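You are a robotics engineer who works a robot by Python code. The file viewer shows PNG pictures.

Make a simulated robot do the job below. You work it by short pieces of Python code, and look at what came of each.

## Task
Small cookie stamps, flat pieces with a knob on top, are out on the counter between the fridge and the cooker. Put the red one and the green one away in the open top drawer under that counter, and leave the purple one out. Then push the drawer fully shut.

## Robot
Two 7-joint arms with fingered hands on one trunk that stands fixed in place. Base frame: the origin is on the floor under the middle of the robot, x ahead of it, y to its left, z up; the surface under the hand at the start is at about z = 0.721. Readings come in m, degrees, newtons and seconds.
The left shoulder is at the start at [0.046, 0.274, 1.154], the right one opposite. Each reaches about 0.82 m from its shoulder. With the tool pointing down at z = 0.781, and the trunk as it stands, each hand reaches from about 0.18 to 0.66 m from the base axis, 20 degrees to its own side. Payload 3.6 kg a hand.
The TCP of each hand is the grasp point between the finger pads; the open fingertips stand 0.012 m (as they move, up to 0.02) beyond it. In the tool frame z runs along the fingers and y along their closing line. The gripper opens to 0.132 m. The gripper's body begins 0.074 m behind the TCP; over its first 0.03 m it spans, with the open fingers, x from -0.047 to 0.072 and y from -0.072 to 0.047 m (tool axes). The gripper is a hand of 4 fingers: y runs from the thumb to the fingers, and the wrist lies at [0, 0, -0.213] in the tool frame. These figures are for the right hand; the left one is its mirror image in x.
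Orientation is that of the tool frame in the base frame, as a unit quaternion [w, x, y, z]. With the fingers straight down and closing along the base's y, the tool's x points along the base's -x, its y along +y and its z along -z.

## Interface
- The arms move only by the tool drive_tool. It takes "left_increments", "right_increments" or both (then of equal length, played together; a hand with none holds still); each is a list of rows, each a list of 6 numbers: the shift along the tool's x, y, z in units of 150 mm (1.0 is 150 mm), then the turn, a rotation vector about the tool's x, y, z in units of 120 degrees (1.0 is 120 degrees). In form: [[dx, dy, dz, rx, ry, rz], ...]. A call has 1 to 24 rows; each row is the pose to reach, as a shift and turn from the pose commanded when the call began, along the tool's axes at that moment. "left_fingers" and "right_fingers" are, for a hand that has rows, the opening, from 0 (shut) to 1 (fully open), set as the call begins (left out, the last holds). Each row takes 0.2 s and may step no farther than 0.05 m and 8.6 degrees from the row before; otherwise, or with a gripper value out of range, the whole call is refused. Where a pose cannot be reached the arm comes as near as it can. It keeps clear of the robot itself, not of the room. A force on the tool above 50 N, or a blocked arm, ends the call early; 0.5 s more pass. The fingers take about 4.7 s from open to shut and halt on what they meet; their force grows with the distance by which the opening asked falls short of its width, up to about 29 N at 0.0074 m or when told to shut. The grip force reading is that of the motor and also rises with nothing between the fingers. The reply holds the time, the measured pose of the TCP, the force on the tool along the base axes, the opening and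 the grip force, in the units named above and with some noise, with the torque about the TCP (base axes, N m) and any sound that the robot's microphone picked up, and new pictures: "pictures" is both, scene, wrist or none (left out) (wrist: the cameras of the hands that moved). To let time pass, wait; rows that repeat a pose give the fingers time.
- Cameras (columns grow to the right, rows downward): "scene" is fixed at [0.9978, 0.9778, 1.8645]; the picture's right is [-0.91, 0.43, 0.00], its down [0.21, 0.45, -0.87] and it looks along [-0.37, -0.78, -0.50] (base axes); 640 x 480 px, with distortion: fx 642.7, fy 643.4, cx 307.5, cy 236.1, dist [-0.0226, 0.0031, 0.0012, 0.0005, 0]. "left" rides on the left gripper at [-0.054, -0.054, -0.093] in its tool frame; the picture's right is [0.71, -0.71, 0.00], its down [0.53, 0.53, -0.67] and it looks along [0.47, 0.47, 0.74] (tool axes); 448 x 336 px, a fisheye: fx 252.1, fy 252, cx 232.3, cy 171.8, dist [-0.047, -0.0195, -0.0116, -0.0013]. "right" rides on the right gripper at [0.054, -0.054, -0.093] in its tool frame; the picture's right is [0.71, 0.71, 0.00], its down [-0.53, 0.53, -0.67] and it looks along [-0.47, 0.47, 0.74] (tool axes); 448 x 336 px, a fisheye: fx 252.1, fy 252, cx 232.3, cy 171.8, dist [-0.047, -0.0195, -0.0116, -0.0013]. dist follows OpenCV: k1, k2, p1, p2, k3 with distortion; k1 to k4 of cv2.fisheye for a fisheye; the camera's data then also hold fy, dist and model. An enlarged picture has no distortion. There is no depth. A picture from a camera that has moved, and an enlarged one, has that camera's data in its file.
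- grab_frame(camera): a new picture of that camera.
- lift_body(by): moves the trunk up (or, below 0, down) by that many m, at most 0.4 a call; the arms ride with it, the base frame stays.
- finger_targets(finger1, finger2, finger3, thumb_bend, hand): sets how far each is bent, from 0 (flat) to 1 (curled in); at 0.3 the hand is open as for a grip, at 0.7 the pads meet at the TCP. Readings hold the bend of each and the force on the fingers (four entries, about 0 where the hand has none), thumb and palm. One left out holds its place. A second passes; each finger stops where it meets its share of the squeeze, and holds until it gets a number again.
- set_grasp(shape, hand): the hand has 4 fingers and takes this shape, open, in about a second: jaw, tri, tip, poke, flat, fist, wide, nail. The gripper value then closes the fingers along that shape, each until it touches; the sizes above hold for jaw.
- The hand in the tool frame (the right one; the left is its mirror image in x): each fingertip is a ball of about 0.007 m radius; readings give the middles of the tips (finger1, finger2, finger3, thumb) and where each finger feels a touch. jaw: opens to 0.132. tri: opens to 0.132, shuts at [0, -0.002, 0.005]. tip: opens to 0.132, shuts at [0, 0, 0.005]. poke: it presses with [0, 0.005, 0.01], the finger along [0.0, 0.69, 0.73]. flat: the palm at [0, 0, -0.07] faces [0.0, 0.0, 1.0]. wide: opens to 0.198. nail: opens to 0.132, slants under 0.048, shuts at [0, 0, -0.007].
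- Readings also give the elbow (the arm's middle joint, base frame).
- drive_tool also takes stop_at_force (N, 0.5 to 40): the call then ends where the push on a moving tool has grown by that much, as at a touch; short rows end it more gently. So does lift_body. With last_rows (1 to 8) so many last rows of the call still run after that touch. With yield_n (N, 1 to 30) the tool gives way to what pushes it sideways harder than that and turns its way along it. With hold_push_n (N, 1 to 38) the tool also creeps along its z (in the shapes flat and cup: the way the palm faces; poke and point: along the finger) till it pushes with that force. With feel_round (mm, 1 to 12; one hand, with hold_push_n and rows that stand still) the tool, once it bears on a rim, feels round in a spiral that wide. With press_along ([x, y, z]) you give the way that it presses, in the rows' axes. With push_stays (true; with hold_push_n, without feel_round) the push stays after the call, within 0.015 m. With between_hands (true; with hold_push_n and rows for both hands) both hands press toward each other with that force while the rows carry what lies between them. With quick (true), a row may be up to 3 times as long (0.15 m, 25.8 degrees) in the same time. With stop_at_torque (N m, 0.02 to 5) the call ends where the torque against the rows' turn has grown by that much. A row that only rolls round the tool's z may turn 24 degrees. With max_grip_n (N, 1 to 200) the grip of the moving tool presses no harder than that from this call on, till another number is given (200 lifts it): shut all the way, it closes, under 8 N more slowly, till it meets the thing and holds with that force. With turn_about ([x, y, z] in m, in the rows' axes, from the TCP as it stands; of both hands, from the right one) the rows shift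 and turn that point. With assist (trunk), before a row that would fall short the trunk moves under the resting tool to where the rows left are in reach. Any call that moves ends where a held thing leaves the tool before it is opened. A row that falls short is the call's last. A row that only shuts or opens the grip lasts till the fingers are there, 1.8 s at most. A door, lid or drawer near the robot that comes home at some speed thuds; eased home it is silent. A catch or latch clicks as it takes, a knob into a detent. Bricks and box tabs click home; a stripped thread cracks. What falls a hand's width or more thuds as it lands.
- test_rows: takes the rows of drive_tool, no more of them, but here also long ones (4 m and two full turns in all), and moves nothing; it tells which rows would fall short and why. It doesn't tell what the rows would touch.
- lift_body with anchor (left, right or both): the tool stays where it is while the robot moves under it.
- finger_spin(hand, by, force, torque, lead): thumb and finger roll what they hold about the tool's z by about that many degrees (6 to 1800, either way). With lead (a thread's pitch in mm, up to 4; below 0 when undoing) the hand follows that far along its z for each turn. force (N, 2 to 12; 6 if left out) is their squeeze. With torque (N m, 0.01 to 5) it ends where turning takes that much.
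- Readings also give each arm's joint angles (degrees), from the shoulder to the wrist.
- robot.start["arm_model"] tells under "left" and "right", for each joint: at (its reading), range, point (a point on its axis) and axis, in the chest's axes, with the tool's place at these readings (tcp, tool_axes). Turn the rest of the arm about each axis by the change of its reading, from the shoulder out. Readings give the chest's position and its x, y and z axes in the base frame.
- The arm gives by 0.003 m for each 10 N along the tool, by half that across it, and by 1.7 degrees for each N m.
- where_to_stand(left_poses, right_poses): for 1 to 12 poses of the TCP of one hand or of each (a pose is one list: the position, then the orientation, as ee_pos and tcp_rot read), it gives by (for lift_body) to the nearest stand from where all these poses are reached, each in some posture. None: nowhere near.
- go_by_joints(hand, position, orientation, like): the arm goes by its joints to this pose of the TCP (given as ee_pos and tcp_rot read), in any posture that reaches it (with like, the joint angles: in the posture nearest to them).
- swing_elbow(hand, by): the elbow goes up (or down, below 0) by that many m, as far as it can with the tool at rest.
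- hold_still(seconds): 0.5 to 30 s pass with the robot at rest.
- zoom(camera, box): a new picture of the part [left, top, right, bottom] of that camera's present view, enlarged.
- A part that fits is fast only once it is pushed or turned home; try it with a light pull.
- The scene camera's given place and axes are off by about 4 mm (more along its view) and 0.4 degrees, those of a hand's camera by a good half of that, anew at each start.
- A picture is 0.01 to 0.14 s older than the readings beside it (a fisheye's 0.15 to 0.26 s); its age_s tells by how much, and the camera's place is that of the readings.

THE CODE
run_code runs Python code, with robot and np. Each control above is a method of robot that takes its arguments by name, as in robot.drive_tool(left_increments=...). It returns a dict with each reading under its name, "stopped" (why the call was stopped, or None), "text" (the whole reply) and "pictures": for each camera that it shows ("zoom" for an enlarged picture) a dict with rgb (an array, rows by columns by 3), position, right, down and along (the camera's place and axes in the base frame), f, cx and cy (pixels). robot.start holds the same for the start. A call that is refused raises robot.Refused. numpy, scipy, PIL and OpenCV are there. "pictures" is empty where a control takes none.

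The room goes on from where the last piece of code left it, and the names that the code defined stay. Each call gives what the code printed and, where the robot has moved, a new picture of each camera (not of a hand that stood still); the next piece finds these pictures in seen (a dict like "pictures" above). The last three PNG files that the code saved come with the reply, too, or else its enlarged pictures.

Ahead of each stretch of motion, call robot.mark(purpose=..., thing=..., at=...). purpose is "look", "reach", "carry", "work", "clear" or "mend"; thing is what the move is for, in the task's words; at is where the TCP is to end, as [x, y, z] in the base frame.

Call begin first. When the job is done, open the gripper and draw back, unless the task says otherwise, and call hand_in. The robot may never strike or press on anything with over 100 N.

Request:
begin()

```text
The code runs in /workdir/runs/start0.
clock: 0.0
left_ee_pos: [0.3477, -0.0642, 1.185]
left_tcp_rot: [0.0, -0.001, 1.0, 0.0]
left_wrist_force: [-0.2, -0.1, -0.2]
left_ft_torque: [0.01, 0.02, 0.05]
left_gripper_width: 0.1318
left_finger_force: 0.0
left_shape: jaw
left_bend: [0.3, 0.3, 0.3, 0.3]
left_finger forces: [0.1, 0.1, 0.0, 0.0, 0.0, 0.0]
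left_fingertips: [[-0.0735, -0.0006, 0.0056], [0.0001, 0.073, 0.0048], [0.0727, 0.0008, 0.0047], [0.0003, -0.073, 0.0056]]
left_joint angles: [118.4, 17.4, -56.7, 73.9, -68.6, 109.5, -0.5]
left_elbow: [0.3183, 0.2043, 1.2924]
right_ee_pos: [0.3405, -0.4135, 1.1957]
right_tcp_rot: [-0.001, 0.001, 1.0, 0.001]
right_wrist_force: [0.1, -0.2, 0.3]
right_ft_torque: [0.0, 0.0, 0.02]
right_gripper_width: 0.1319
right_finger_force: 0.1
right_shape: jaw
right_bend: [0.3, 0.3, 0.3, 0.3]
right_finger forces: [0.0, 0.0, 0.1, 0.0, 0.0, 0.0]
right_fingertips: [[0.0715, -0.0002, 0.0053], [0.0001, 0.072, 0.0052], [-0.0723, 0.0001, 0.005], [0.0006, -0.0726, 0.0052]]
right_joint angles: [2.6, 142.0, 12.2, 97.3, -36.9, 92.0, 104.9]
right_elbow: [0.0588, -0.4659, 1.3736]
trunk travel left (down, up): [-0.403, 0.273]
chest position: [0.0091, -0.0, 1.1256]
chest axes: [[0.9993, -0.0004, -0.0375], [0.0004, 1.0, 0.0001], [0.0375, -0.0001, 0.9993]]
at 0 s; pictures: scene, right, left
```

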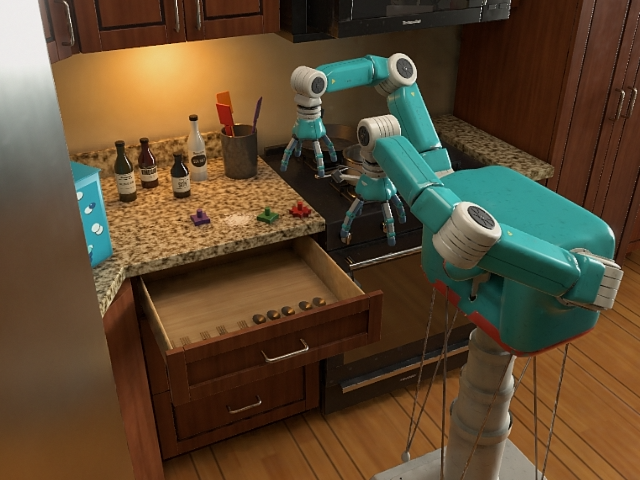

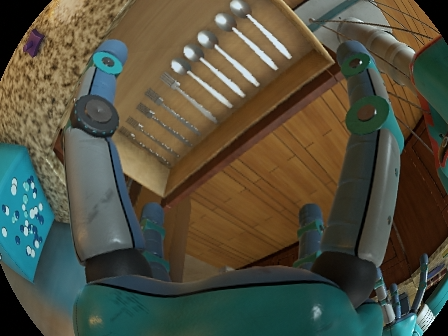

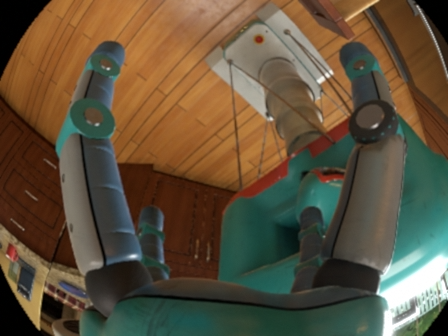

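```python
import numpy as np, cv2
from PIL import Image
S=robot.start
print(S.keys())
for k,p in S['pictures'].items():
    print(k,{a:(b if a!='rgb' else b.shape) for a,b in p.items()})
print(S['arm_model'])
z=robot.zoom(camera='scene',box=[170,170,340,260])
print(z['text'])
print({a:(b if a!='rgb' else b.shape) for a,b in z['pictures']['zoom'].items()})
z2=robot.zoom(camera='scene',box=[110,210,410,435])
```

```text
dict_keys(['stopped', 'text', 'clock', 'left_ee_pos', 'left_tcp_rot', 'left_wrist_force', 'left_ft_torque', 'left_gripper_width', 'left_finger_force', 'left_shape', 'left_bend', 'left_finger forces', 'left_fingertips', 'left_joint angles', 'left_elbow', 'right_ee_pos', 'right_tcp_rot', 'right_wrist_force', 'right_ft_torque', 'right_gripper_width', 'right_finger_force', 'right_shape', 'right_bend', 'right_finger forces', 'right_fingertips', 'right_joint angles', 'right_elbow', 'trunk travel left (down, up)', 'chest position', 'chest axes', 'pictures', 'arm_model'])
scene {'position': array([0.9978, 0.9778, 1.8645]), 'right': array([-0.905 ,  0.4255,  0.    ]), 'down': array([ 0.2122,  0.4514, -0.8667]), 'along': array([-0.3688, -0.7844, -0.4988]), 'f': 642.7, 'cx': 307.5, 'cy': 236.1, 'fy': 643.4, 'dist': array([-0.0226,  0.0031,  0.0012,  0.0005,  0.    ]), 'model': 'radial', 'age_s': 0.038, 'rgb': (480, 640, 3)}
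right {'position': array([ 0.2853, -0.4645,  1.2883]), 'right': array([-0.7077,  0.7065,  0.002 ]), 'down': array([0.5262, 0.5251, 0.6689]), 'along': array([ 0.4715,  0.4745, -0.7433]), 'f': 252.1, 'cx': 232.3, 'cy': 171.8, 'fy': 252.0, 'dist': array([-0.047 , -0.0195, -0.0116, -0.0013]), 'model': 'fisheye', 'age_s': 0.195, 'rgb': (336, 448, 3)}
left {'position': array([ 0.4029, -0.1177,  1.2767]), 'right': array([-0.7081, -0.7061,  0.0008]), 'down': array([-0.5251,  0.5274,  0.6678]), 'along': array([-0.472 ,  0.4725, -0.7443]), 'f': 252.1, 'cx': 232.3, 'cy': 171.8, 'fy': 252.0, 'dist': array([-0.047 , -0.0195, -0.0116, -0.0013]), 'model': 'fisheye', 'age_s': 0.181, 'rgb': (336, 448, 3)}
{'left': {'at': [118.41, 17.42, -56.68, 73.92, -68.6, 109.51, -0.49], 'range': [[-66.0, 170.0], [-23.0, 147.0], [-147.0, 147.0], [2.0, 144.0], [-164.0, 164.0], [-115.0, 115.0], [-172.0, 172.0]], 'point': [[0.0192, 0.2146, 0.0015], [0.0368, 0.2739, 0.0298], [0.1191, 0.2611, 0.0725], [0.3036, 0.2038, 0.1785], [0.3299, 0.1207, 0.2203], [0.3289, -0.0639, 0.2857], [0.331, -0.0639, 0.2308]], 'axis': [[0.0002, -0.9554, -0.2955], [-0.4764, -0.2599, 0.84], [-0.8792, 0.1368, -0.4563], [0.4001, -0.308, -0.8632], [0.0049, 0.9425, -0.3341], [0.9993, 0.0081, 0.0375], [-0.0375, 0.0001, 0.9993]], 'slides': [False, False, False, False, False, False, False], 'tcp': [0.3369, -0.0639, 0.073], 'tool_axes': [[-0.9993, 0.0004, -0.0375], [0.0004, 1.0, -0.0001], [0.0375, -0.0001, -0.9993]]}, 'right': {'at': [2.64, 141.97, 12.18, 97.3, -36.9, 92.03, 104.93], 'range': [[-66.0, 170.0], [-23.0, 147.0], [-147.0, 147.0], [2.0, 144.0], [-164.0, 164.0], [-115.0, 115.0], [-172.0, 172.0]], 'point': [[0.0191, -0.2145, 0.0015], [0.0201, -0.2825, 0.0015], [0.0176, -0.3402, 0.0752], [0.0399, -0.4696, 0.2522], [0.1316, -0.4631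, 0.2822], [0.3203, -0.4129, 0.2963], [0.3224, -0.4128, 0.2414]], 'axis': [[-0.0002, -0.9553, 0.2956], [-0.9989, -0.0136, -0.0448], [-0.0269, -0.6162, 0.7871], [-0.2483, 0.7668, 0.5919], [0.9639, 0.2564, 0.0721], [-0.2564, 0.9665, -0.0087], [0.0378, 0.0011, -0.9993]], 'slides': [False, False, False, False, False, False, False], 'tcp': [0.3284, -0.4127, 0.0836], 'tool_axes': [[-0.9993, 0.001, -0.0378], [0.001, 1.0, 0.0011], [0.0378, 0.0011, -0.9993]]}}
3.76 times; it has an f, cx and cy of its own
{'position': array([0.9978, 0.9778, 1.8645]), 'right': array([-0.905 ,  0.4255,  0.    ]), 'down': array([ 0.2122,  0.4514, -0.8667]), 'along': array([-0.3688, -0.7844, -0.4988]), 'f': 2415.6, 'cx': 517.7, 'cy': 319.5, 'age_s': 0.038, 'rgb': (480, 640, 3)}
at 0 s; pictures: 002_zoom.png, 003_zoom.png
```

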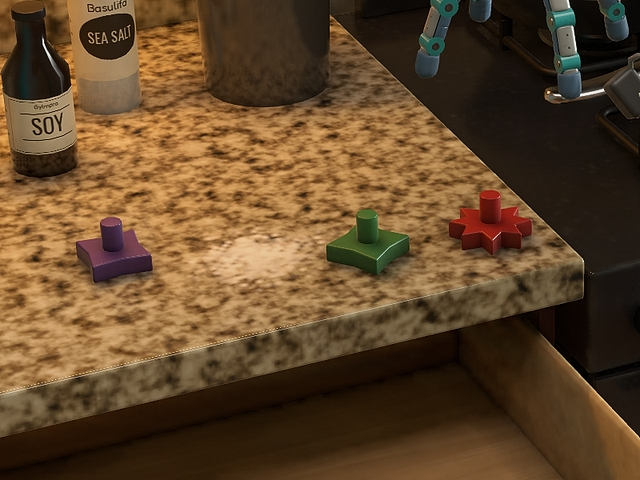

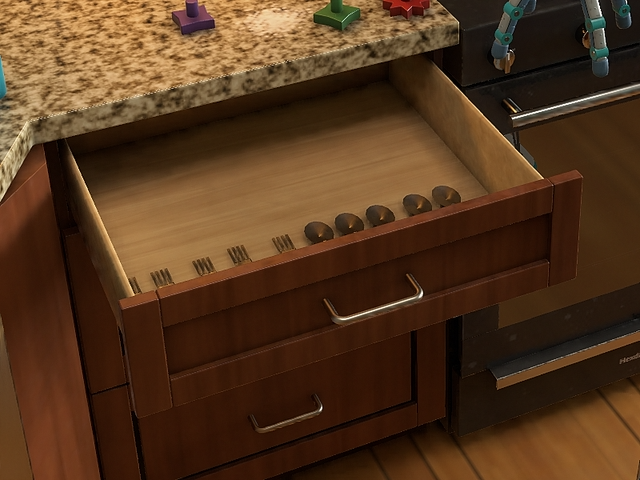

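```python
from scipy.spatial.transform import Rotation as R
def ray(p,u,v):
    m=p.get('model'); fy=p.get('fy',p['f'])
    K=np.array([[p['f'],0,p['cx']],[0,fy,p['cy']],[0,0,1.]])
    pt=np.array([[[u,v]]],float)
    if m=='fisheye':
        xd=(u-p['cx'])/p['f']; yd=(v-p['cy'])/fy; td=np.hypot(xd,yd); k=p['dist']; t=td
        for _ in range(30):
            g=t*(1+k[0]*t**2+k[1]*t**4+k[2]*t**6+k[3]*t**8)-td
            t-=g/(1+3*k[0]*t**2+5*k[1]*t**4+7*k[2]*t**6+9*k[3]*t**8)
        c=np.array([np.sin(t)*xd/td,np.sin(t)*yd/td,np.cos(t)])
    elif m=='radial':
        x,y=cv2.undistortPoints(pt,K,np.array(p['dist']))[0,0]; c=np.array([x,y,1])
    else:
        c=np.array([(u-p['cx'])/p['f'],(v-p['cy'])/fy,1])
    d=c[0]*np.array(p['right'])+c[1]*np.array(p['down'])+c[2]*np.array(p['along'])
    return np.array(p['position']),d/np.linalg.norm(d)
def onz(p,u,v,z):
    o,d=ray(p,u,v); return o+d*(z-o[2])/d[2]
def proj(p,X):
    q=np.array(X)-p['position']; x,y,z=q@p['right'],q@p['down'],q@p['along']
    m=p.get('model'); fy=p.get('fy',p['f'])
    if m=='fisheye':
        r=np.hypot(x,y); t=np.arctan2(r,z); k=p['dist']
        td=t*(1+k[0]*t**2+k[1]*t**4+k[2]*t**6+k[3]*t**8)
        return np.array([p['cx']+p['f']*td*x/r,p['cy']+fy*td*y/r])
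    x/=z;y/=z
    if m=='radial':
        k1,k2,p1,p2,k3=p['dist']; r2=x*x+y*y; s=1+k1*r2+k2*r2*r2
        x,y=x*s+2*p1*x*y+p2*(r2+2*x*x),y*s+p1*(r2+2*y*y)+2*p2*x*y
    return np.array([p['cx']+p['f']*x,p['cy']+fy*y])
def tri(*rays):
    A=np.zeros((3,3));b=np.zeros(3)
    for o,d in rays:
        M=np.eye(3)-np.outer(d,d);A+=M;b+=M@o
    X=np.linalg.solve(A,b)
    return X,[float(np.linalg.norm(np.cross(X-o,d))) for o,d in rays]
np.set_printoptions(precision=4,suppress=True)
ZA=z['pictures']['zoom'];ZB=z2['pictures']['zoom']
R0=S['pictures']['right']
Image.fromarray(R0['rgb']).resize((1344,1008),Image.LANCZOS).save('r0.png')
zr1=robot.zoom(camera='right',box=[0,0,120,90])['pictures']['zoom']
zr2=robot.zoom(camera='right',box=[100,0,370,210])['pictures']['zoom']
Image.fromarray(zr1['rgb']).save('zr1.png');Image.fromarray(zr2['rgb']).save('zr2.png')
for p in (zr1,zr2):print({a:(b if a!='rgb' else b.shape) for a,b in p.items()})
```

```text
{'position': array([ 0.2853, -0.4645,  1.2883]), 'right': array([-0.7077,  0.7065,  0.002 ]), 'down': array([0.5262, 0.5251, 0.6689]), 'along': array([ 0.4715,  0.4745, -0.7433]), 'f': 252.4, 'cx': 541.1, 'cy': 541.1, 'age_s': 0.195, 'rgb': (448, 448, 3)}
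{'position': array([ 0.2853, -0.4645,  1.2883]), 'right': array([-0.7077,  0.7065,  0.002 ]), 'down': array([0.5262, 0.5251, 0.6689]), 'along': array([ 0.4715,  0.4745, -0.7433]), 'f': 273.4, 'cx': 216.9, 'cy': 344.0, 'age_s': 0.195, 'rgb': (448, 448, 3)}
at 0 s; pictures: r0.png, zr1.png, zr2.png
```

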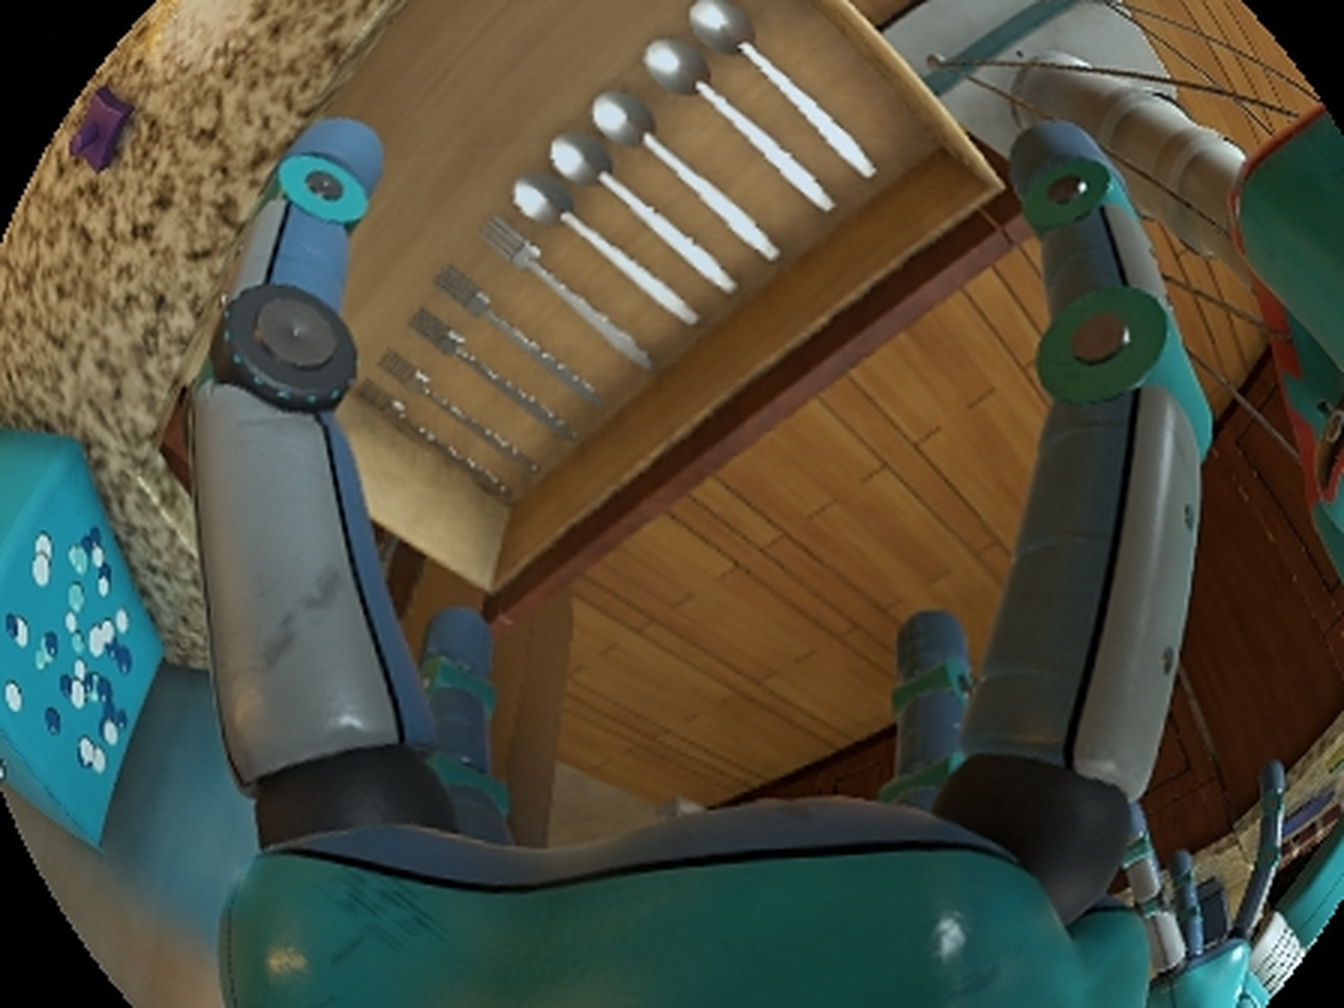

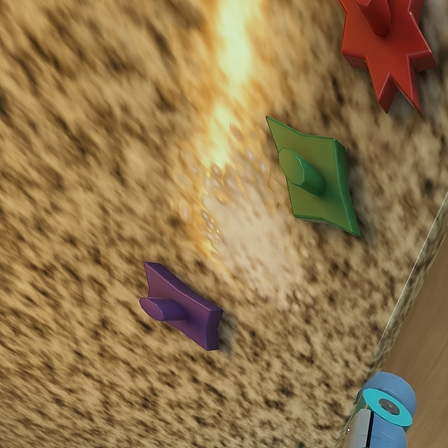

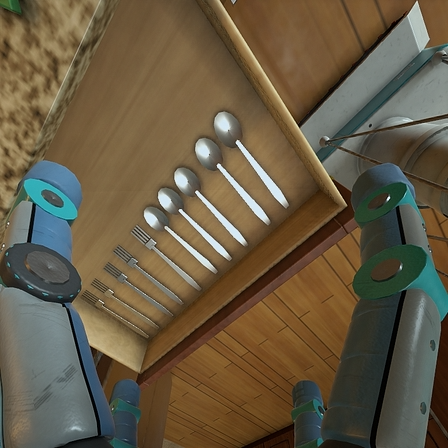

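```python
print('purple knob top',tri(ray(ZA,111,221),ray(zr1,151,308)))
print('green knob top',tri(ray(ZA,367,213),ray(zr1,291,166)))
print('green corner',tri(ray(ZA,377,261),ray(zr1,358,236)),tri(ray(ZA,377,261),ray(zr1,349,228)))
# spoons
for a,b in [((447,195),(227,128)),((417,204),(208,153)),((380,214),(187,181)),((349,222),(169,199)),((318,231),(155,217))]:
    print('spoon',tri(ray(ZB,*a),ray(zr2,*b)))
zs=robot.zoom(camera='scene',box=[245,185,325,245])['pictures']['zoom']
zr3=robot.zoom(camera='right',box=[60,0,160,50])['pictures']['zoom']
for p in (zs,zr3):print({a:(b if a!='rgb' else b.shape) for a,b in p.items()})
```

```text
purple knob top (array([ 0.5543, -0.7394,  0.9517]), [0.002625844335970243, 0.0026258443359704112])
green knob top (array([ 0.362 , -0.6589,  0.9554]), [0.002325638516515686, 0.0023256385165157387])
green corner (array([ 0.3683, -0.6217,  0.9304]), [0.003131634887196475, 0.0031316348871964356]) (array([ 0.3678, -0.6286,  0.928 ]), [0.0008413972719619492, 0.0008413972719618413])
spoon (array([ 0.298 , -0.4271,  0.7355]), [0.00021920779258966698, 0.00021920779258964375])
spoon (array([ 0.344 , -0.4261,  0.7348]), [0.0007355515231254437, 0.0007355515231254594])
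spoon (array([ 0.4003, -0.4245,  0.7362]), [0.0014336696228218415, 0.0014336696228218597])
spoon (array([ 0.4456, -0.4284,  0.7343]), [0.0007743456253820191, 0.0007743456253821023])
spoon (array([ 0.4905, -0.4281,  0.7334]), [0.001515127353057201, 0.0015151273530573546])
{'position': array([0.9978, 0.9778, 1.8645]), 'right': array([-0.905 ,  0.4255,  0.    ]), 'down': array([ 0.2122,  0.4514, -0.8667]), 'along': array([-0.3688, -0.7844, -0.4988]), 'f': 5136.1, 'cx': 499.9, 'cy': 408.5, 'age_s': 0.038, 'rgb': (480, 640, 3)}
{'position': array([ 0.2853, -0.4645,  1.2883]), 'right': array([-0.7077,  0.7065,  0.002 ]), 'down': array([0.5262, 0.5251, 0.6689]), 'along': array([ 0.4715,  0.4745, -0.7433]), 'f': 461.0, 'cx': 599.4, 'cy': 650.5, 'age_s': 0.195, 'rgb': (448, 448, 3)}
at 0 s; pictures: 006_zoom.png, 007_zoom.png
```

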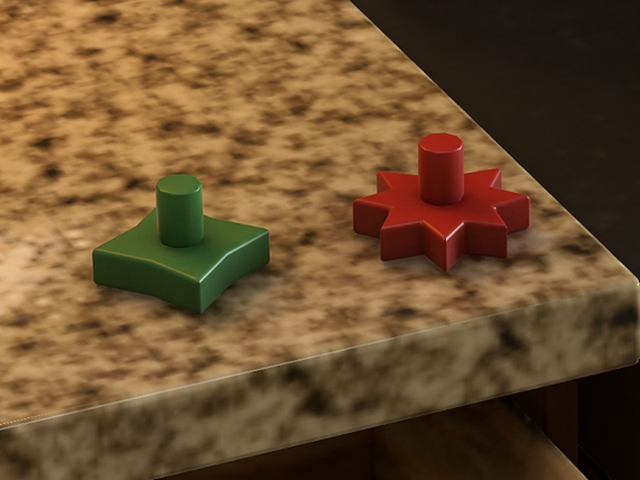

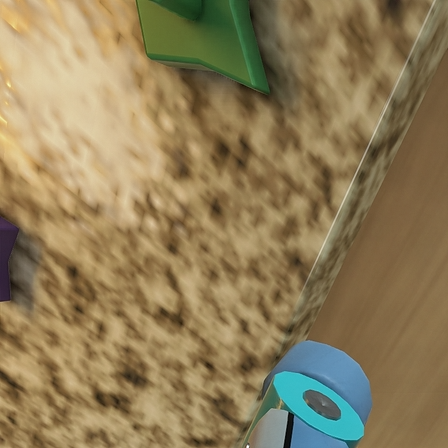

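```python
zt=0.954
g=onz(zs,179,183,zt); r=onz(zs,441,142,zt); print('green',g,'red',r)
def zheight(p,u,v,xy):
    o,d=ray(p,u,v); t=((np.array(xy)-o[:2])@d[:2])/(d[:2]@d[:2]); return o+d*t
print('green knob base centre',zheight(zs,182,238,g[:2]),'red knob base',zheight(zs,442,196,r[:2]))
dist=np.linalg.norm(g-zs['position']); print('knob dia',46/5136*dist, 45/5136*np.linalg.norm(r-zs['position']))
for uv in [(93,251),(200,281),(269,230)]: print('g corner',onz(zs,*uv,0.9295))
c=onz(zs,200,281,0.9295); print('bottom',zheight(zs,201,313,c[:2]))
for uv in [(353,202),(381,229),(447,238),(507,226),(529,196),(500,168),(379,171)]: print('r corner',onz(zs,*uv,0.9295))
zc=0.914
for uv in [(0,395),(300,324),(583,259),(330,18)]: print('counter edge',onz(ZA,*uv,zc))
e=onz(ZA,583,259,zc); print('counter underside',zheight(ZA,583,298,e[:2]))
print('edge from hand cam',onz(zr3,437,0,zc),onz(zr3,303,296,zc))
# drawer corners
print('inner front corner near robot',tri(ray(ZB,543,179),ray(zr2,345,206)))
print('front corner far',tri(ray(ZB,121,300),ray(zr2,138,374)),tri(ray(ZB,121,300),ray(R0,487/3,597/3)))
zs2=robot.zoom(camera='scene',box=[290,230,410,350])['pictures']['zoom']
zs3=robot.zoom(camera='scene',box=[120,300,320,430])['pictures']['zoom']
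zr4=robot.zoom(camera='right',box=[270,0,370,100])['pictures']['zoom']
```

```text
green [ 0.3623 -0.664   0.954 ] red [ 0.2566 -0.6527  0.954 ]
green knob base centre [ 0.3619 -0.6638  0.93  ] red knob base [ 0.2564 -0.6526  0.9302]
knob dia 0.017751457124693674 0.017603920406203313
g corner [ 0.3967 -0.6695  0.9295]
g corner [ 0.3685 -0.6295  0.9295]
g corner [ 0.3285 -0.6565  0.9295]
bottom [ 0.3685 -0.6295  0.9156]
r corner [ 0.2895 -0.6641  0.9295]
r corner [ 0.2888 -0.6388  0.9295]
r corner [ 0.2687 -0.6211  0.9295]
r corner [ 0.2434 -0.6202  0.9295]
r corner [ 0.2248 -0.6393  0.9295]
r corner [ 0.2249 -0.6659  0.9295]
r corner [ 0.2695 -0.684   0.9295]
counter edge [ 0.6938 -0.5793  0.914 ]
counter edge [ 0.453  -0.5833  0.914 ]
counter edge [ 0.2037 -0.5845  0.914 ]
counter edge [ 0.2071 -1.1484  0.914 ]
counter underside [ 0.2033 -0.5843  0.8771]
edge from hand cam [ 0.2805 -0.5788  0.914 ] [ 0.4405 -0.5785  0.914 ]
inner front corner near robot (array([ 0.2412, -0.2526,  0.8589]), [0.006313198998380723, 0.006313198998380708])
front corner far (array([ 0.785 , -0.2512,  0.8455]), [0.012366279339955247, 0.012366279339955199]) (array([ 0.7852, -0.2499,  0.8464]), [0.012427293559967058, 0.012427293559966782])
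at 0 s; pictures: 008_zoom.png, 009_zoom.png, 010_zoom.png
```

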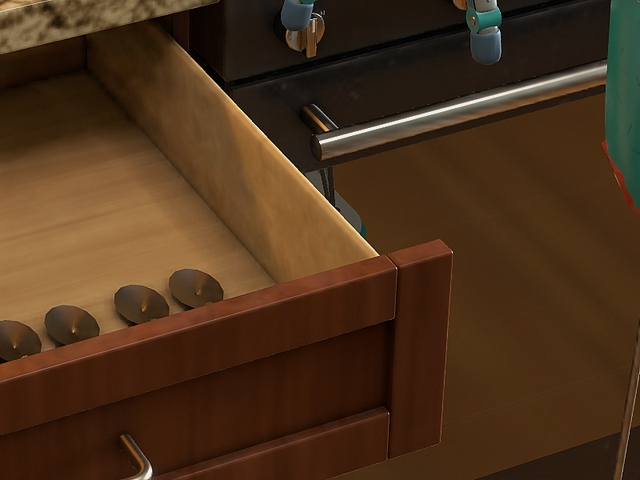

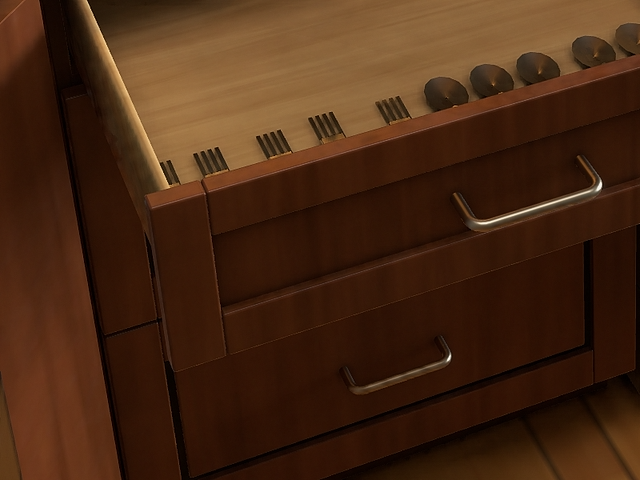

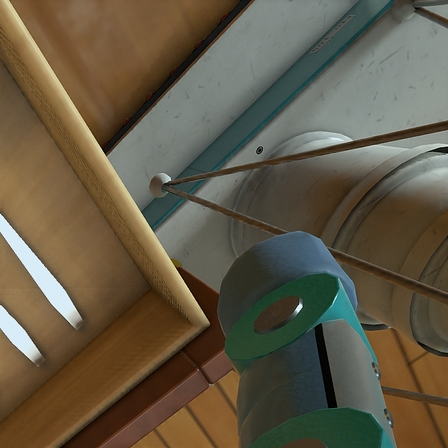

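```python
print('seam back',tri(ray(zs2,386,255),ray(zr4,183,351)))
X,_=tri(ray(zs2,397,266),ray(zr4,213,383));print('seam front',X,_)
zf=X[2]
print('corner',onz(zs2,452,251,zf),onz(zs2,440,240,zf),onz(zs3,150,208,zf),onz(zs3,146,195,zf))
def ony(p,u,v,y):
    o,d=ray(p,u,v); return o+d*(y-o[1])/d[1]
print('bottom',ony(zs2,441,442,X[1]),ony(zs3,174,371,X[1]))
print('handle roots',ony(zs3,457,196,X[1]-0.008),ony(zs3,581,158,X[1]-0.008))
print('rail bottom',ony(zs3,214,235,X[1]),'lower rail top',ony(zs3,223,314,X[1]))
print('side wall',onz(zs2,378,256,zf-0.02),onz(zs2,160,25,zf-0.02),onz(zr4,208,324,zf-0.02),onz(zr4,10,0,zf-0.02))
print('floor',onz(zs2,88,70,0.721),onz(zs2,275,280,0.721),onz(zr4,153,291,0.721))
def Q(M):
    q=R.from_matrix(M).as_quat(); return [q[3],q[0],q[1],q[2]]
def Mq(q): return R.from_quat([q[1],q[2],q[3],q[0]]).as_matrix()
D=np.diag([-1.,1,-1])
def yawM(a): return R.from_euler('z',a,degrees=True).as_matrix()@D
for a in (0,-45,-90,45):
    P=[[*p,*Q(yawM(a))] for p in ([0.257,-0.65,0.94],[0.362,-0.66,0.94],[0.36,-0.5,0.75],[0.47,-0.5,0.75])]
    print(a,robot.where_to_stand(right_poses=P)['text'])
```

```text
seam back (array([ 0.2509, -0.2456,  0.8642]), [0.004025183307975273, 0.004025183307975368])
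seam front [ 0.2523 -0.2193  0.8739] [0.0011604172748714817, 0.0011604172748715914]
corner [ 0.2116 -0.2187  0.8739] [ 0.2122 -0.2332  0.8739] [ 0.8013 -0.2156  0.8739] [ 0.8003 -0.2312  0.8739]
bottom [ 0.209  -0.2193  0.7099] [ 0.8    -0.2193  0.7074]
handle roots [ 0.558  -0.2273  0.7892] [ 0.4485 -0.2273  0.7902]
rail bottom [ 0.7565 -0.2193  0.8286] lower rail top [ 0.757  -0.2193  0.7493]
side wall [ 0.2444 -0.2592  0.8539] [ 0.2436 -0.6072  0.8539] [ 0.2331 -0.2462  0.8539] [ 0.2309 -0.4587  0.8539]
floor [ 0.2342 -0.7718  0.721 ] [ 0.2318 -0.4276  0.721 ] [ 0.2379 -0.2371  0.721 ]
0 by: -0.1
-45 by: -0.1
-90 by: -0.1
45 by: -0.1
at 0 s; pictures: scene
```

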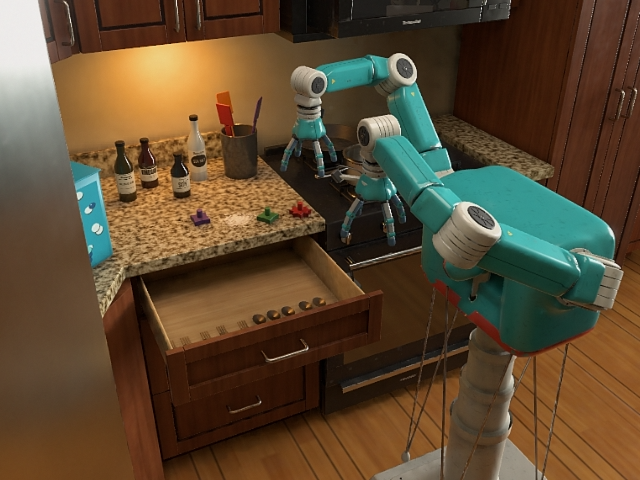

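```python
cur={'p':np.array(S['right_ee_pos']),'M':Mq(S['right_tcp_rot'])}
def row(p,M,c=None):
    c=c or cur
    d=c['M'].T@(np.array(p)-c['p'])/0.15
    rv=R.from_matrix(c['M'].T@M).as_rotvec(degrees=True)/120
    return [float(v) for v in (*d,*rv)]
for a in (-45,-70,-90,-135):
    W=[[0.257,-0.652,1.02],[0.257,-0.652,0.952],[0.257,-0.652,1.0],[0.37,-0.508,1.0],[0.37,-0.508,0.757],[0.37,-0.508,1.0],[0.362,-0.662,1.0],[0.362,-0.662,0.952],[0.362,-0.662,1.0],[0.48,-0.508,1.0],[0.48,-0.508,0.757]]
    t=robot.test_rows(right_increments=[row(p,yawM(a)) for p in W]); print(a,t['text'])
for uv in [(180,268),(128,283),(60,304)]: print('spoon tips',onz(zs2,*uv,0.736))
for uv in [(219,111),(199,138),(178,168),(160,187),(146,206)]: print('spoon tips hand cam',onz(zr2,*uv,0.736))
print('lower drawer', [zheight(zs3,186,478,[0.8,-0.6])], ony(zs3,347,368,-0.608),ony(zs3,441,338,-0.608))
print('pan handle',onz(ZA,550,95,0.97),onz(ZA,550,95,1.02))
```

```text
-45 every row is in reach
right fingertips at the last pose, as now bent (base frame): [[0.43, -0.457, 0.753], [0.531, -0.457, 0.753], [0.531, -0.558, 0.753], [0.429, -0.559, 0.753]]
-70 right hand would fall short: row 5, 11 (row 5: joint 1, 2 at its end (1 is at the shoulder); short by 0.039 m and 0.0 degrees; another posture of the arm reaches the last pose; with assist the robot looks for a place from which the rows are in reach)
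right fingertips at the last pose, as now bent (base frame): [[0.456, -0.44, 0.753], [0.548, -0.483, 0.753], [0.505, -0.575, 0.753], [0.412, -0.533, 0.753]]
-90 right hand would fall short: row 5, 6, 10, 11 (row 5: joint 2, 7 at its end (1 is at the shoulder); short by 0.121 m and 1.0 degrees; another posture of the arm reaches the last pose; with assist the robot looks for a place from which the rows are in reach)
right fingertips at the last pose, as now bent (base frame): [[0.48, -0.435, 0.753], [0.552, -0.507, 0.753], [0.481, -0.579, 0.753], [0.407, -0.508, 0.753]]
-135 right hand would fall short: row 1, 2, 3, 4, 5, 6, 7, 8, 9, 10, 11 (row 1: joint 2, 7 at its end (1 is at the shoulder); short by 0.05 m and 23.0 degrees; another posture of the arm reaches the last pose; with assist the robot looks for a place from which the rows are in reach)
right fingertips at the last pose, as now bent (base frame): [[0.531, -0.457, 0.753], [0.531, -0.558, 0.753], [0.43, -0.558, 0.753], [0.429, -0.456, 0.753]]
spoon tips [ 0.2996 -0.4535  0.736 ]
spoon tips [ 0.3432 -0.4526  0.736 ]
spoon tips [ 0.3998 -0.4499  0.736 ]
spoon tips hand cam [ 0.2927 -0.4509  0.736 ]
spoon tips hand cam [ 0.339  -0.4501  0.736 ]
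spoon tips hand cam [ 0.3951 -0.4476  0.736 ]
spoon tips hand cam [ 0.4403 -0.4518  0.736 ]
spoon tips hand cam [ 0.4842 -0.4511  0.736 ]
lower drawer [array([ 0.7418, -0.5905,  0.1968])] [ 0.5535 -0.608   0.2593] [ 0.4451 -0.608   0.2584]
pan handle [ 0.141  -0.7773  0.97  ] [ 0.1889 -0.6792  1.02  ]
at 0 s; pictures: scene
```

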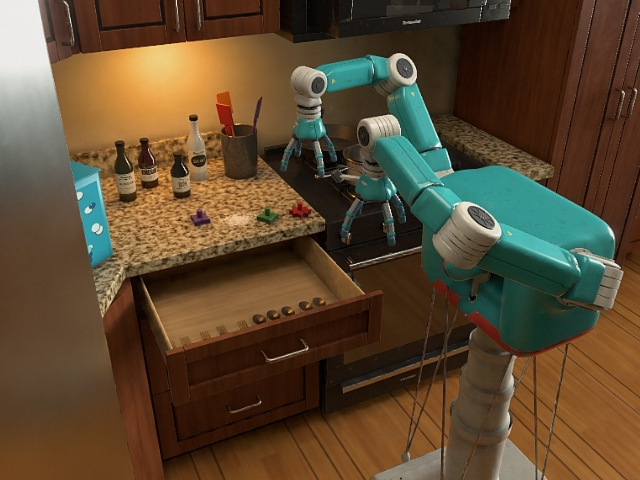

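```python
zp=robot.zoom(camera='scene',box=[270,110,410,215])['pictures']['zoom']
zq=robot.zoom(camera='right',box=[0,0,60,45])['pictures']['zoom']
AM=S['arm_model']['right']
def fk(q,rd=S,am=AM):
    T=np.eye(4);pts=[]
    for i in range(7):
        a=np.array(am['axis'][i]);a/=np.linalg.norm(a);p=np.array(am['point'][i])
        pts.append(T[:3,:3]@p+T[:3,3])
        Ri=R.from_rotvec(a*np.radians(q[i]-am['at'][i])).as_matrix()
        Ti=np.eye(4);Ti[:3,:3]=Ri;Ti[:3,3]=p-Ri@p;T=T@Ti
    C=np.array(rd['chest axes']).T;c=np.array(rd['chest position'])
    tcp=T[:3,:3]@np.array(am['tcp'])+T[:3,3]
    return C@tcp+c, C@T[:3,:3]@np.array(am['tool_axes']).T, np.array([C@p+c for p in pts])
print(fk(S['right_joint angles']))
```

```text
(array([ 0.3404, -0.4128,  1.1967]), array([[-1.    ,  0.0009,  0.0004],
       [ 0.0008,  1.    ,  0.0008],
       [-0.0004,  0.0008, -1.    ]]), array([[ 0.0282, -0.2145,  1.1264],
       [ 0.0291, -0.2825,  1.1263],
       [ 0.0294, -0.3402,  1.2001],
       [ 0.0584, -0.4695,  1.3762],
       [ 0.1511, -0.463 ,  1.4027],
       [ 0.3402, -0.4129,  1.4096],
       [ 0.3403, -0.4128,  1.3546]]))
at 0 s; pictures: 021_zoom.png, 022_zoom.png
```

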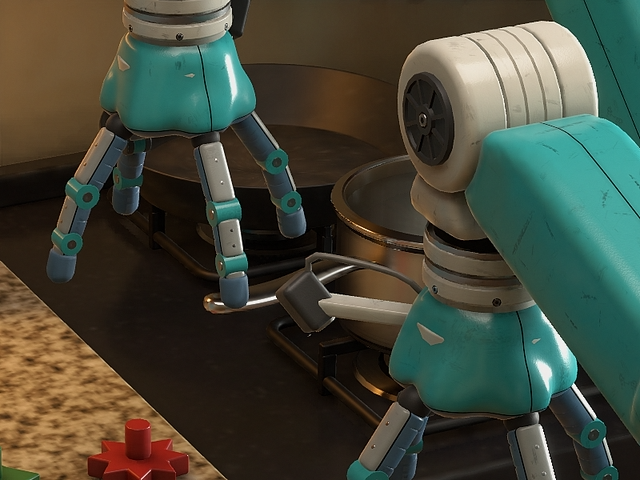

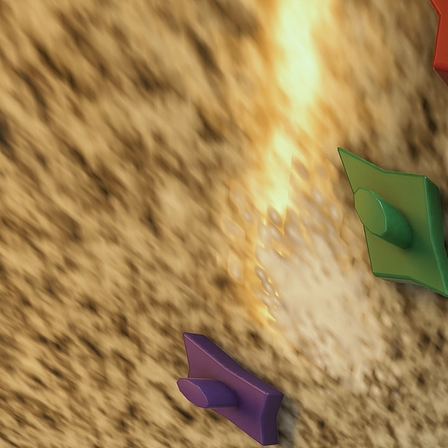

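```python
zp2=robot.zoom(camera='scene',box=[305,135,395,205])['pictures']['zoom']
for zz in (0.95,0.98,1.0,1.02,1.04,1.06,1.08):
    print(zz,'handle end',onz(zp,208,302,zz),'rim left',onz(zp,331,200,zz),'rim back',onz(zp,410,156,zz),'rim front',onz(zp,410,250,zz))
print('burner',onz(zp,352,368,0.925),'grate foot',onz(zp,326,390,0.915),onz(zp,157,247,0.915))
print('left cam',proj(zp,S['pictures']['left']['position']))
```

```text
0.95 handle end [ 0.1224 -0.8196  0.95  ] rim left [-0.0525 -0.9543  0.95  ] rim back [-0.1563 -1.0099  0.95  ] rim front [-0.0611 -0.8399  0.95  ]
0.98 handle end [ 0.1512 -0.7607  0.98  ] rim left [-0.0181 -0.8909  0.98  ] rim back [-0.1184 -0.9447  0.98  ] rim front [-0.0264 -0.7802  0.98  ]
1.0 handle end [ 0.1703 -0.7214  1.    ] rim left [ 0.0049 -0.8487  1.    ] rim back [-0.0932 -0.9012  1.    ] rim front [-0.0033 -0.7405  1.    ]
1.02 handle end [ 0.1894 -0.6821  1.02  ] rim left [ 0.0279 -0.8064  1.02  ] rim back [-0.0679 -0.8578  1.02  ] rim front [ 0.0199 -0.7007  1.02  ]
1.04 handle end [ 0.2086 -0.6427  1.04  ] rim left [ 0.0508 -0.7642  1.04  ] rim back [-0.0427 -0.8143  1.04  ] rim front [ 0.0431 -0.661   1.04  ]
1.06 handle end [ 0.2277 -0.6034  1.06  ] rim left [ 0.0738 -0.7219  1.06  ] rim back [-0.0174 -0.7708  1.06  ] rim front [ 0.0662 -0.6212  1.06  ]
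1.08 handle end [ 0.2469 -0.5641  1.08  ] rim left [ 0.0968 -0.6797  1.08  ] rim back [ 0.0078 -0.7274  1.08  ] rim front [ 0.0894 -0.5815  1.08  ]
burner [ 0.0534 -0.7197  0.925 ] grate foot [ 0.0779 -0.7135  0.915 ] [ 0.08   -1.0015  0.915 ]
left cam [325.762  338.0507]
at 0 s; pictures: 023_zoom.png
```

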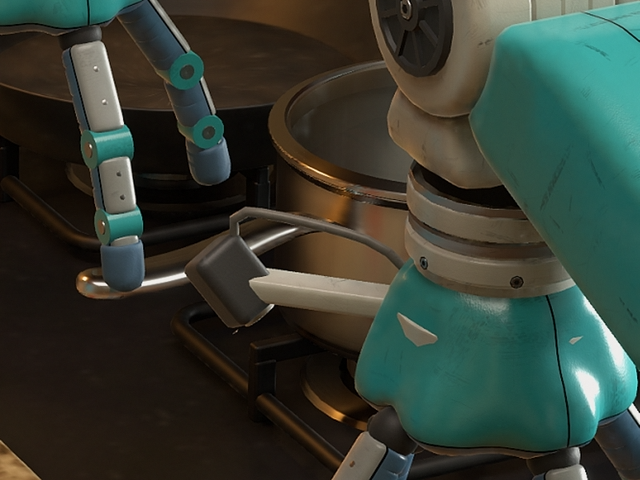

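```python
for a in (120,135):
    W=[[0.362,-0.662,1.05],[0.362,-0.662,0.952],[0.362,-0.662,1.0],[0.50,-0.508,1.0],[0.50,-0.508,0.757],[0.5,-0.508,1.0],[0.257,-0.652,1.0],[0.257,-0.652,0.952],[0.257,-0.652,1.0],[0.39,-0.508,1.0],[0.39,-0.508,0.757]]
    t=robot.test_rows(right_increments=[row(p,yawM(a)) for p in W]); print(a,t['text'])
from scipy.spatial.transform import Slerp
def rounded(pts,rad):
    pts=[np.array(p,float) for p in pts]; out=[pts[0]]
    for i in range(1,len(pts)-1):
        a,b,c=pts[i-1:i+2]; rr=rad[i-1] if np.ndim(rad) else rad
        la=np.linalg.norm(a-b);lc=np.linalg.norm(c-b)
        s=b+(a-b)/la*min(rr,la*(0.9 if i==1 else 0.5)); e=b+(c-b)/lc*min(rr,lc*(0.9 if i==len(pts)-2 else 0.5))
        for t in np.linspace(0,1,21): out.append((1-t)**2*s+2*t*(1-t)*b+t*t*e)
    out.append(pts[-1]); return np.array(out)
def prof(n,ramp=3):
    w=np.array([min(1,(i+1)/(ramp+1),(n-i)/(ramp+1)) for i in range(n)]); return np.cumsum(w)/w.sum()
def plan(pts,M1=None,n=12,rad=0.05,ramp=3,rot=(0,1),c=None):
    c=c or cur
    P=rounded([c['p']]+list(pts),rad); s=np.r_[0,np.cumsum(np.linalg.norm(np.diff(P,axis=0),axis=1))]
    M1=c['M'] if M1 is None else M1
    sl=Slerp([0,1],R.from_matrix([c['M'],M1])); out=[]
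    for u in prof(n,ramp):
        p=np.array([np.interp(u*s[-1],s,P[:,k]) for k in range(3)])
        out.append((p,sl(np.clip((u-rot[0])/(rot[1]-rot[0]),0,1)).as_matrix()))
    return out
def steps(poses,c=None):
    c=c or cur; pp=[(c['p'],c['M'])]+list(poses)
    return max(np.linalg.norm(a[0]-b[0]) for a,b in zip(pp,pp[1:])),max(np.degrees(R.from_matrix(a[1].T@b[1]).magnitude()) for a,b in zip(pp,pp[1:]))
def show(r):
    print('stopped:',r['stopped'])
    print('\n'.join(l for l in r['text'].split('\n') if not l.startswith('left_')))
def go(poses,**kw):
    global last
    r=robot.drive_tool(right_increments=[row(p,M) for p,M in poses],**kw); last=r
    pm=np.array(r['right_ee_pos'])
    if r['stopped'] or np.linalg.norm(pm-poses[-1][0])>0.003: cur['p']=pm;cur['M']=Mq(r['right_tcp_rot'])
    else: cur['p']=np.array(poses[-1][0]);cur['M']=poses[-1][1]
    show(r); return r
P1=plan([[0.366,-0.64,1.12],[0.363,-0.661,1.03]],yawM(135),n=20,rad=0.09)
print(steps(P1)); print(robot.test_rows(right_increments=[row(*x) for x in P1])['text'])
```

```text
120 right hand would fall short: row 5, 6, 11 (row 5: joint 1, 2 at its end (1 is at the shoulder); short by 0.214 m and 0.0 degrees; another posture of the arm reaches the last pose; with assist the robot looks for a place from which the rows are in reach)
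right fingertips at the last pose, as now bent (base frame): [[0.427, -0.57, 0.753], [0.328, -0.544, 0.753], [0.354, -0.445, 0.753], [0.454, -0.471, 0.753]]
135 right hand would fall short: row 5, 6, 11 (row 5: joint 1, 2 at its end (1 is at the shoulder); short by 0.217 m and 0.0 degrees; another posture of the arm reaches the last pose; with assist the robot looks for a place from which the rows are in reach)
right fingertips at the last pose, as now bent (base frame): [[0.441, -0.558, 0.753], [0.34, -0.559, 0.753], [0.34, -0.457, 0.753], [0.442, -0.456, 0.753]]
(np.float64(0.018703428875343986), np.float64(7.947919932464023))
every row is in reach
right fingertips at the last pose, as now bent (base frame): [[0.414, -0.711, 1.026], [0.312, -0.711, 1.026], [0.312, -0.61, 1.026], [0.415, -0.609, 1.026]]
at 0 s; pictures: scene
```

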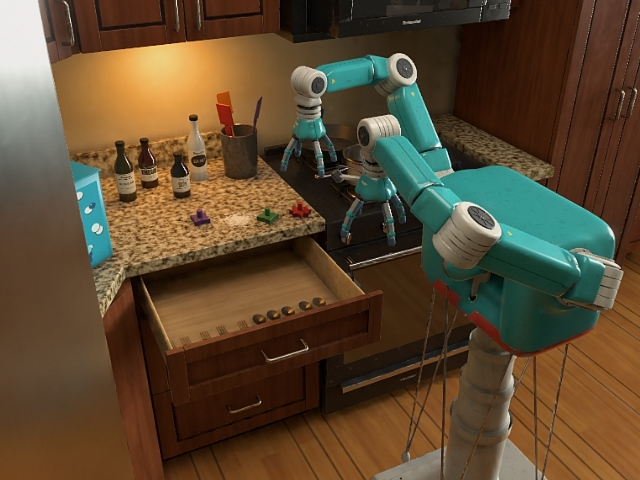

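```python
from scipy.optimize import least_squares
lo,hi=np.array(AM['range']).T
def ik(p,M,q0,rd=S,dz=0,ez=None):
    def f(q):
        t,m,pts=fk(q,rd)
        e=[*(t+[0,0,dz]-p),*(0.3*R.from_matrix(m@M.T).as_rotvec())]
        e+=list(1e-6*(q-q0))
        if ez is not None:e.append(0.02*(pts[3,2]+dz-ez))
        return np.array(e)
    s=least_squares(f,np.clip(q0,lo+.1,hi-.1),bounds=(lo,hi),x_scale=50,max_nfev=60)
    return s.x,np.linalg.norm(s.fun[:6])
rng=np.random.default_rng(0)
def sols(p,M,dz=0,n=14,rd=S):
    out=[]
    for i in range(n):
        q,e=ik(np.array(p),M,rng.uniform(lo,hi)*[1,1,.6,1,.6,1,.5],dz=dz,rd=rd)
        if e<5e-4: out.append((q,fk(q,rd)[2][3]+[0,0,dz]))
    out.sort(key=lambda a:a[0][0])
    for q,e in out: print('   ',np.round(q),np.round(e,2))
for p in ([0.362,-0.662,0.952],[0.5,-0.508,0.757],[0.39,-0.508,0.757]):
    print(p); sols(p,yawM(135),n=20)
```

```text
[0.362, -0.662, 0.952]
    [-45. 137.  -4.  73. -25.  58. -77.] [ 0.15 -0.51  1.29]
    [-44. 134.   1.  73. -33.  60. -73.] [ 0.14 -0.52  1.29]
    [ 13.  90.  -4.  78. -91.  97. -53.] [ 0.08 -0.59  1.13]
    [ 16.  95. -12.  78. -85.  92. -54.] [ 0.08 -0.59  1.15]
    [ 16.  96. -14.  78. -84.  91. -54.] [ 0.08 -0.59  1.16]
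    [ 16.  96. -15.  78. -84.  90. -54.] [ 0.08 -0.59  1.16]
    [ 19.  98. -19.  78. -82.  88. -54.] [ 0.08 -0.59  1.17]
    [ 23. 100. -27.  78. -78.  86. -54.] [ 0.08 -0.59  1.18]
    [ 49. 104. -59.  80. -72.  80. -56.] [ 0.09 -0.58  1.21]
    [  81.   29.   95.   80.  -80. -102.   43.] [ 0.34 -0.38  1.11]
    [ 83. 105. -98.  80. -70.  76. -57.] [ 0.09 -0.58  1.22]
    [  97.   33.  113.   80. -100.  -84.   43.] [ 0.34 -0.37  1.19]
    [ 106.  104. -124.   80.  -68.   73.  -58.] [ 0.1  -0.57  1.24]
    [ 118.   48.  139.   79.   44.   59. -123.] [ 0.29 -0.41  1.3 ]
[0.5, -0.508, 0.757]
    [  34.   35.    7.   65.   29. -103.  125.] [ 0.22 -0.45  0.93]
    [ 34.  45.  -9.  65.  46. -96. 133.] [ 0.21 -0.48  0.96]
    [ 36.  52. -23.  65.  58. -90. 139.] [ 0.21 -0.5   0.99]
    [  41.   59.  -39.   66. -110.   82.  -38.] [ 0.21 -0.52  1.02]
    [  44.   61.  -46.   66. -105.   79.  -37.] [ 0.22 -0.52  1.03]
    [ 51.  66. -63.  66. -94.  71. -35.] [ 0.23 -0.53  1.06]
    [ 52.  66. -64.  66. -94.  71. -35.] [ 0.23 -0.53  1.07]
    [  63.    5.   86.   66.  125.   91. -101.] [ 0.32 -0.28  0.98]
    [ 66.   5.  91.  66. -59. -89.  77.] [ 0.32 -0.28  0.99]
    [ 67.   5.  92.  66. -60. -88.  77.] [ 0.33 -0.28  1.  ]
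    [ 67.  68. -94.  66. 104. -59. 144.] [ 0.25 -0.52  1.11]
    [ 68.  68. -95.  66. -76.  58. -36.] [ 0.25 -0.52  1.11]
    [ 69.   5.  96.  66. -64. -86.  76.] [ 0.33 -0.28  1.01]
    [  82.   10.  122.   66.   95.   70. -109.] [ 0.35 -0.28  1.07]
    [  90.   59. -141.   66.  142.  -42.  129.] [ 0.29 -0.47  1.17]
[0.39, -0.508, 0.757]
    [  12.   40.   10.   94.   39. -109.  133.] [ 0.11 -0.48  0.9 ]
    [ 21.  75. -34.  95.  75. -76. 154.] [ 0.12 -0.57  1.05]
    [ 24.  78. -40.  95.  78. -72. 155.] [ 0.12 -0.58  1.06]
    [  25.   78.  -42.   95. -102.   72.  -25.] [ 0.13 -0.58  1.07]
    [  28.   80.  -47.   95. -100.   69.  -24.] [ 0.13 -0.58  1.08]
    [ 39.  84. -63.  96.  85. -62. 157.] [ 0.14 -0.58  1.11]
    [  47.   -4.   74.   96.  -42. -107.   68.] [ 0.26 -0.26  0.91]
    [ 51.  86. -80.  96. -91.  56. -23.] [ 0.16 -0.57  1.13]
    [ 52.  86. -80.  96.  89. -56. 157.] [ 0.16 -0.57  1.13]
    [  53.   -5.   82.   96.  132.  102. -116.] [ 0.28 -0.24  0.93]
    [ 58.  86. -89.  96. -89.  53. -23.] [ 0.17 -0.57  1.14]
    [ 62.  -6.  94.  96. -56. -95.  58.] [ 0.3  -0.23  0.96]
    [  67.   85. -101.   96.  -86.   49.  -23.] [ 0.18 -0.56  1.16]
    [ 72.  -3. 109.  96. -65. -85.  52.] [ 0.33 -0.23  1.01]
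    [  77.   -2.  115.   96.  111.   80. -130.] [ 0.34 -0.23  1.03]
    [  85.   82. -127.   95.  -77.   39.  -25.] [ 0.2  -0.55  1.19]
    [  90.   80. -134.   95.  -73.   36.  -26.] [ 0.21 -0.54  1.2 ]
at 0 s; pictures: none, as the robot has not moved
```

```python
robot.mark(purpose='reach',thing='green cookie stamp',at=[0.362,-0.661,0.952])
P1=plan([[0.362,-0.645,1.16],[0.363,-0.661,1.09]],yawM(135),n=19,rad=0.12)
print(steps(P1))
r=go(P1,right_fingers=0.36)
```

```text
(np.float64(0.017982115920714047), np.float64(8.44466492824301))
stopped: None
clock: 4.9
right_ee_pos: [0.3634, -0.6616, 1.0913]
right_tcp_rot: [-0.001, 0.923, -0.385, -0.001]
right_wrist_force: [0.5, 0.4, -0.4]
right_ft_torque: [-0.02, 0.02, -0.02]
right_gripper_width: 0.048
right_finger_force: 0.2
right_shape: jaw
right_bend: [0.56, 0.56, 0.56, 0.55]
right_finger forces: [0.0, 0.0, 0.0, 0.0, 0.0, 0.0]
right_fingertips: [[0.0296, 0.0003, 0.0054], [-0.0005, 0.03, 0.0055], [-0.0298, 0.0009, 0.005], [0.0001, -0.0296, 0.0048]]
right_joint angles: [-32.4, 123.9, 23.4, 63.0, -55.9, 91.5, -64.1]
right_elbow: [0.0989, -0.5418, 1.2821]
right joints allow a turn about the tool's z of: [250.0, -110.0]
trunk travel left (down, up): [-0.403, 0.273]
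chest position: [0.0091, -0.0, 1.126]
chest axes: [[0.9993, -0.0002, -0.0373], [0.0002, 1.0, 0.0001], [0.0373, -0.0001, 0.9993]]
at 5 s; pictures: scene, right
```

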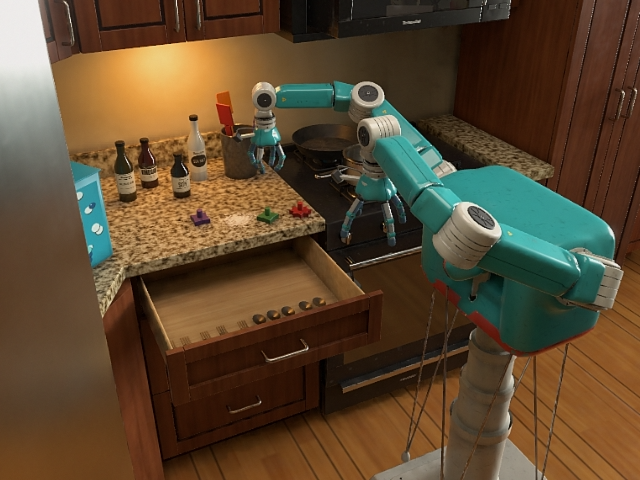

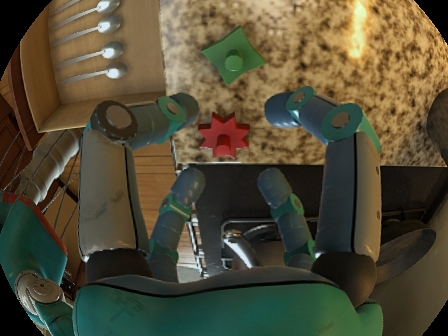

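```python
h1=robot.zoom(camera='right',box=[192,18,274,100])['pictures']['zoom']
h2=robot.zoom(camera='right',box=[185,97,265,177])['pictures']['zoom']
h3=robot.zoom(camera='right',box=[195,195,285,285])['pictures']['zoom']
print(h1['position'],h1['along'])
```

```text
[ 0.4384 -0.6609  1.1834] [-0.6694  0.0051 -0.7429]
at 5 s; pictures: 030_zoom.png, 031_zoom.png, 032_zoom.png
```

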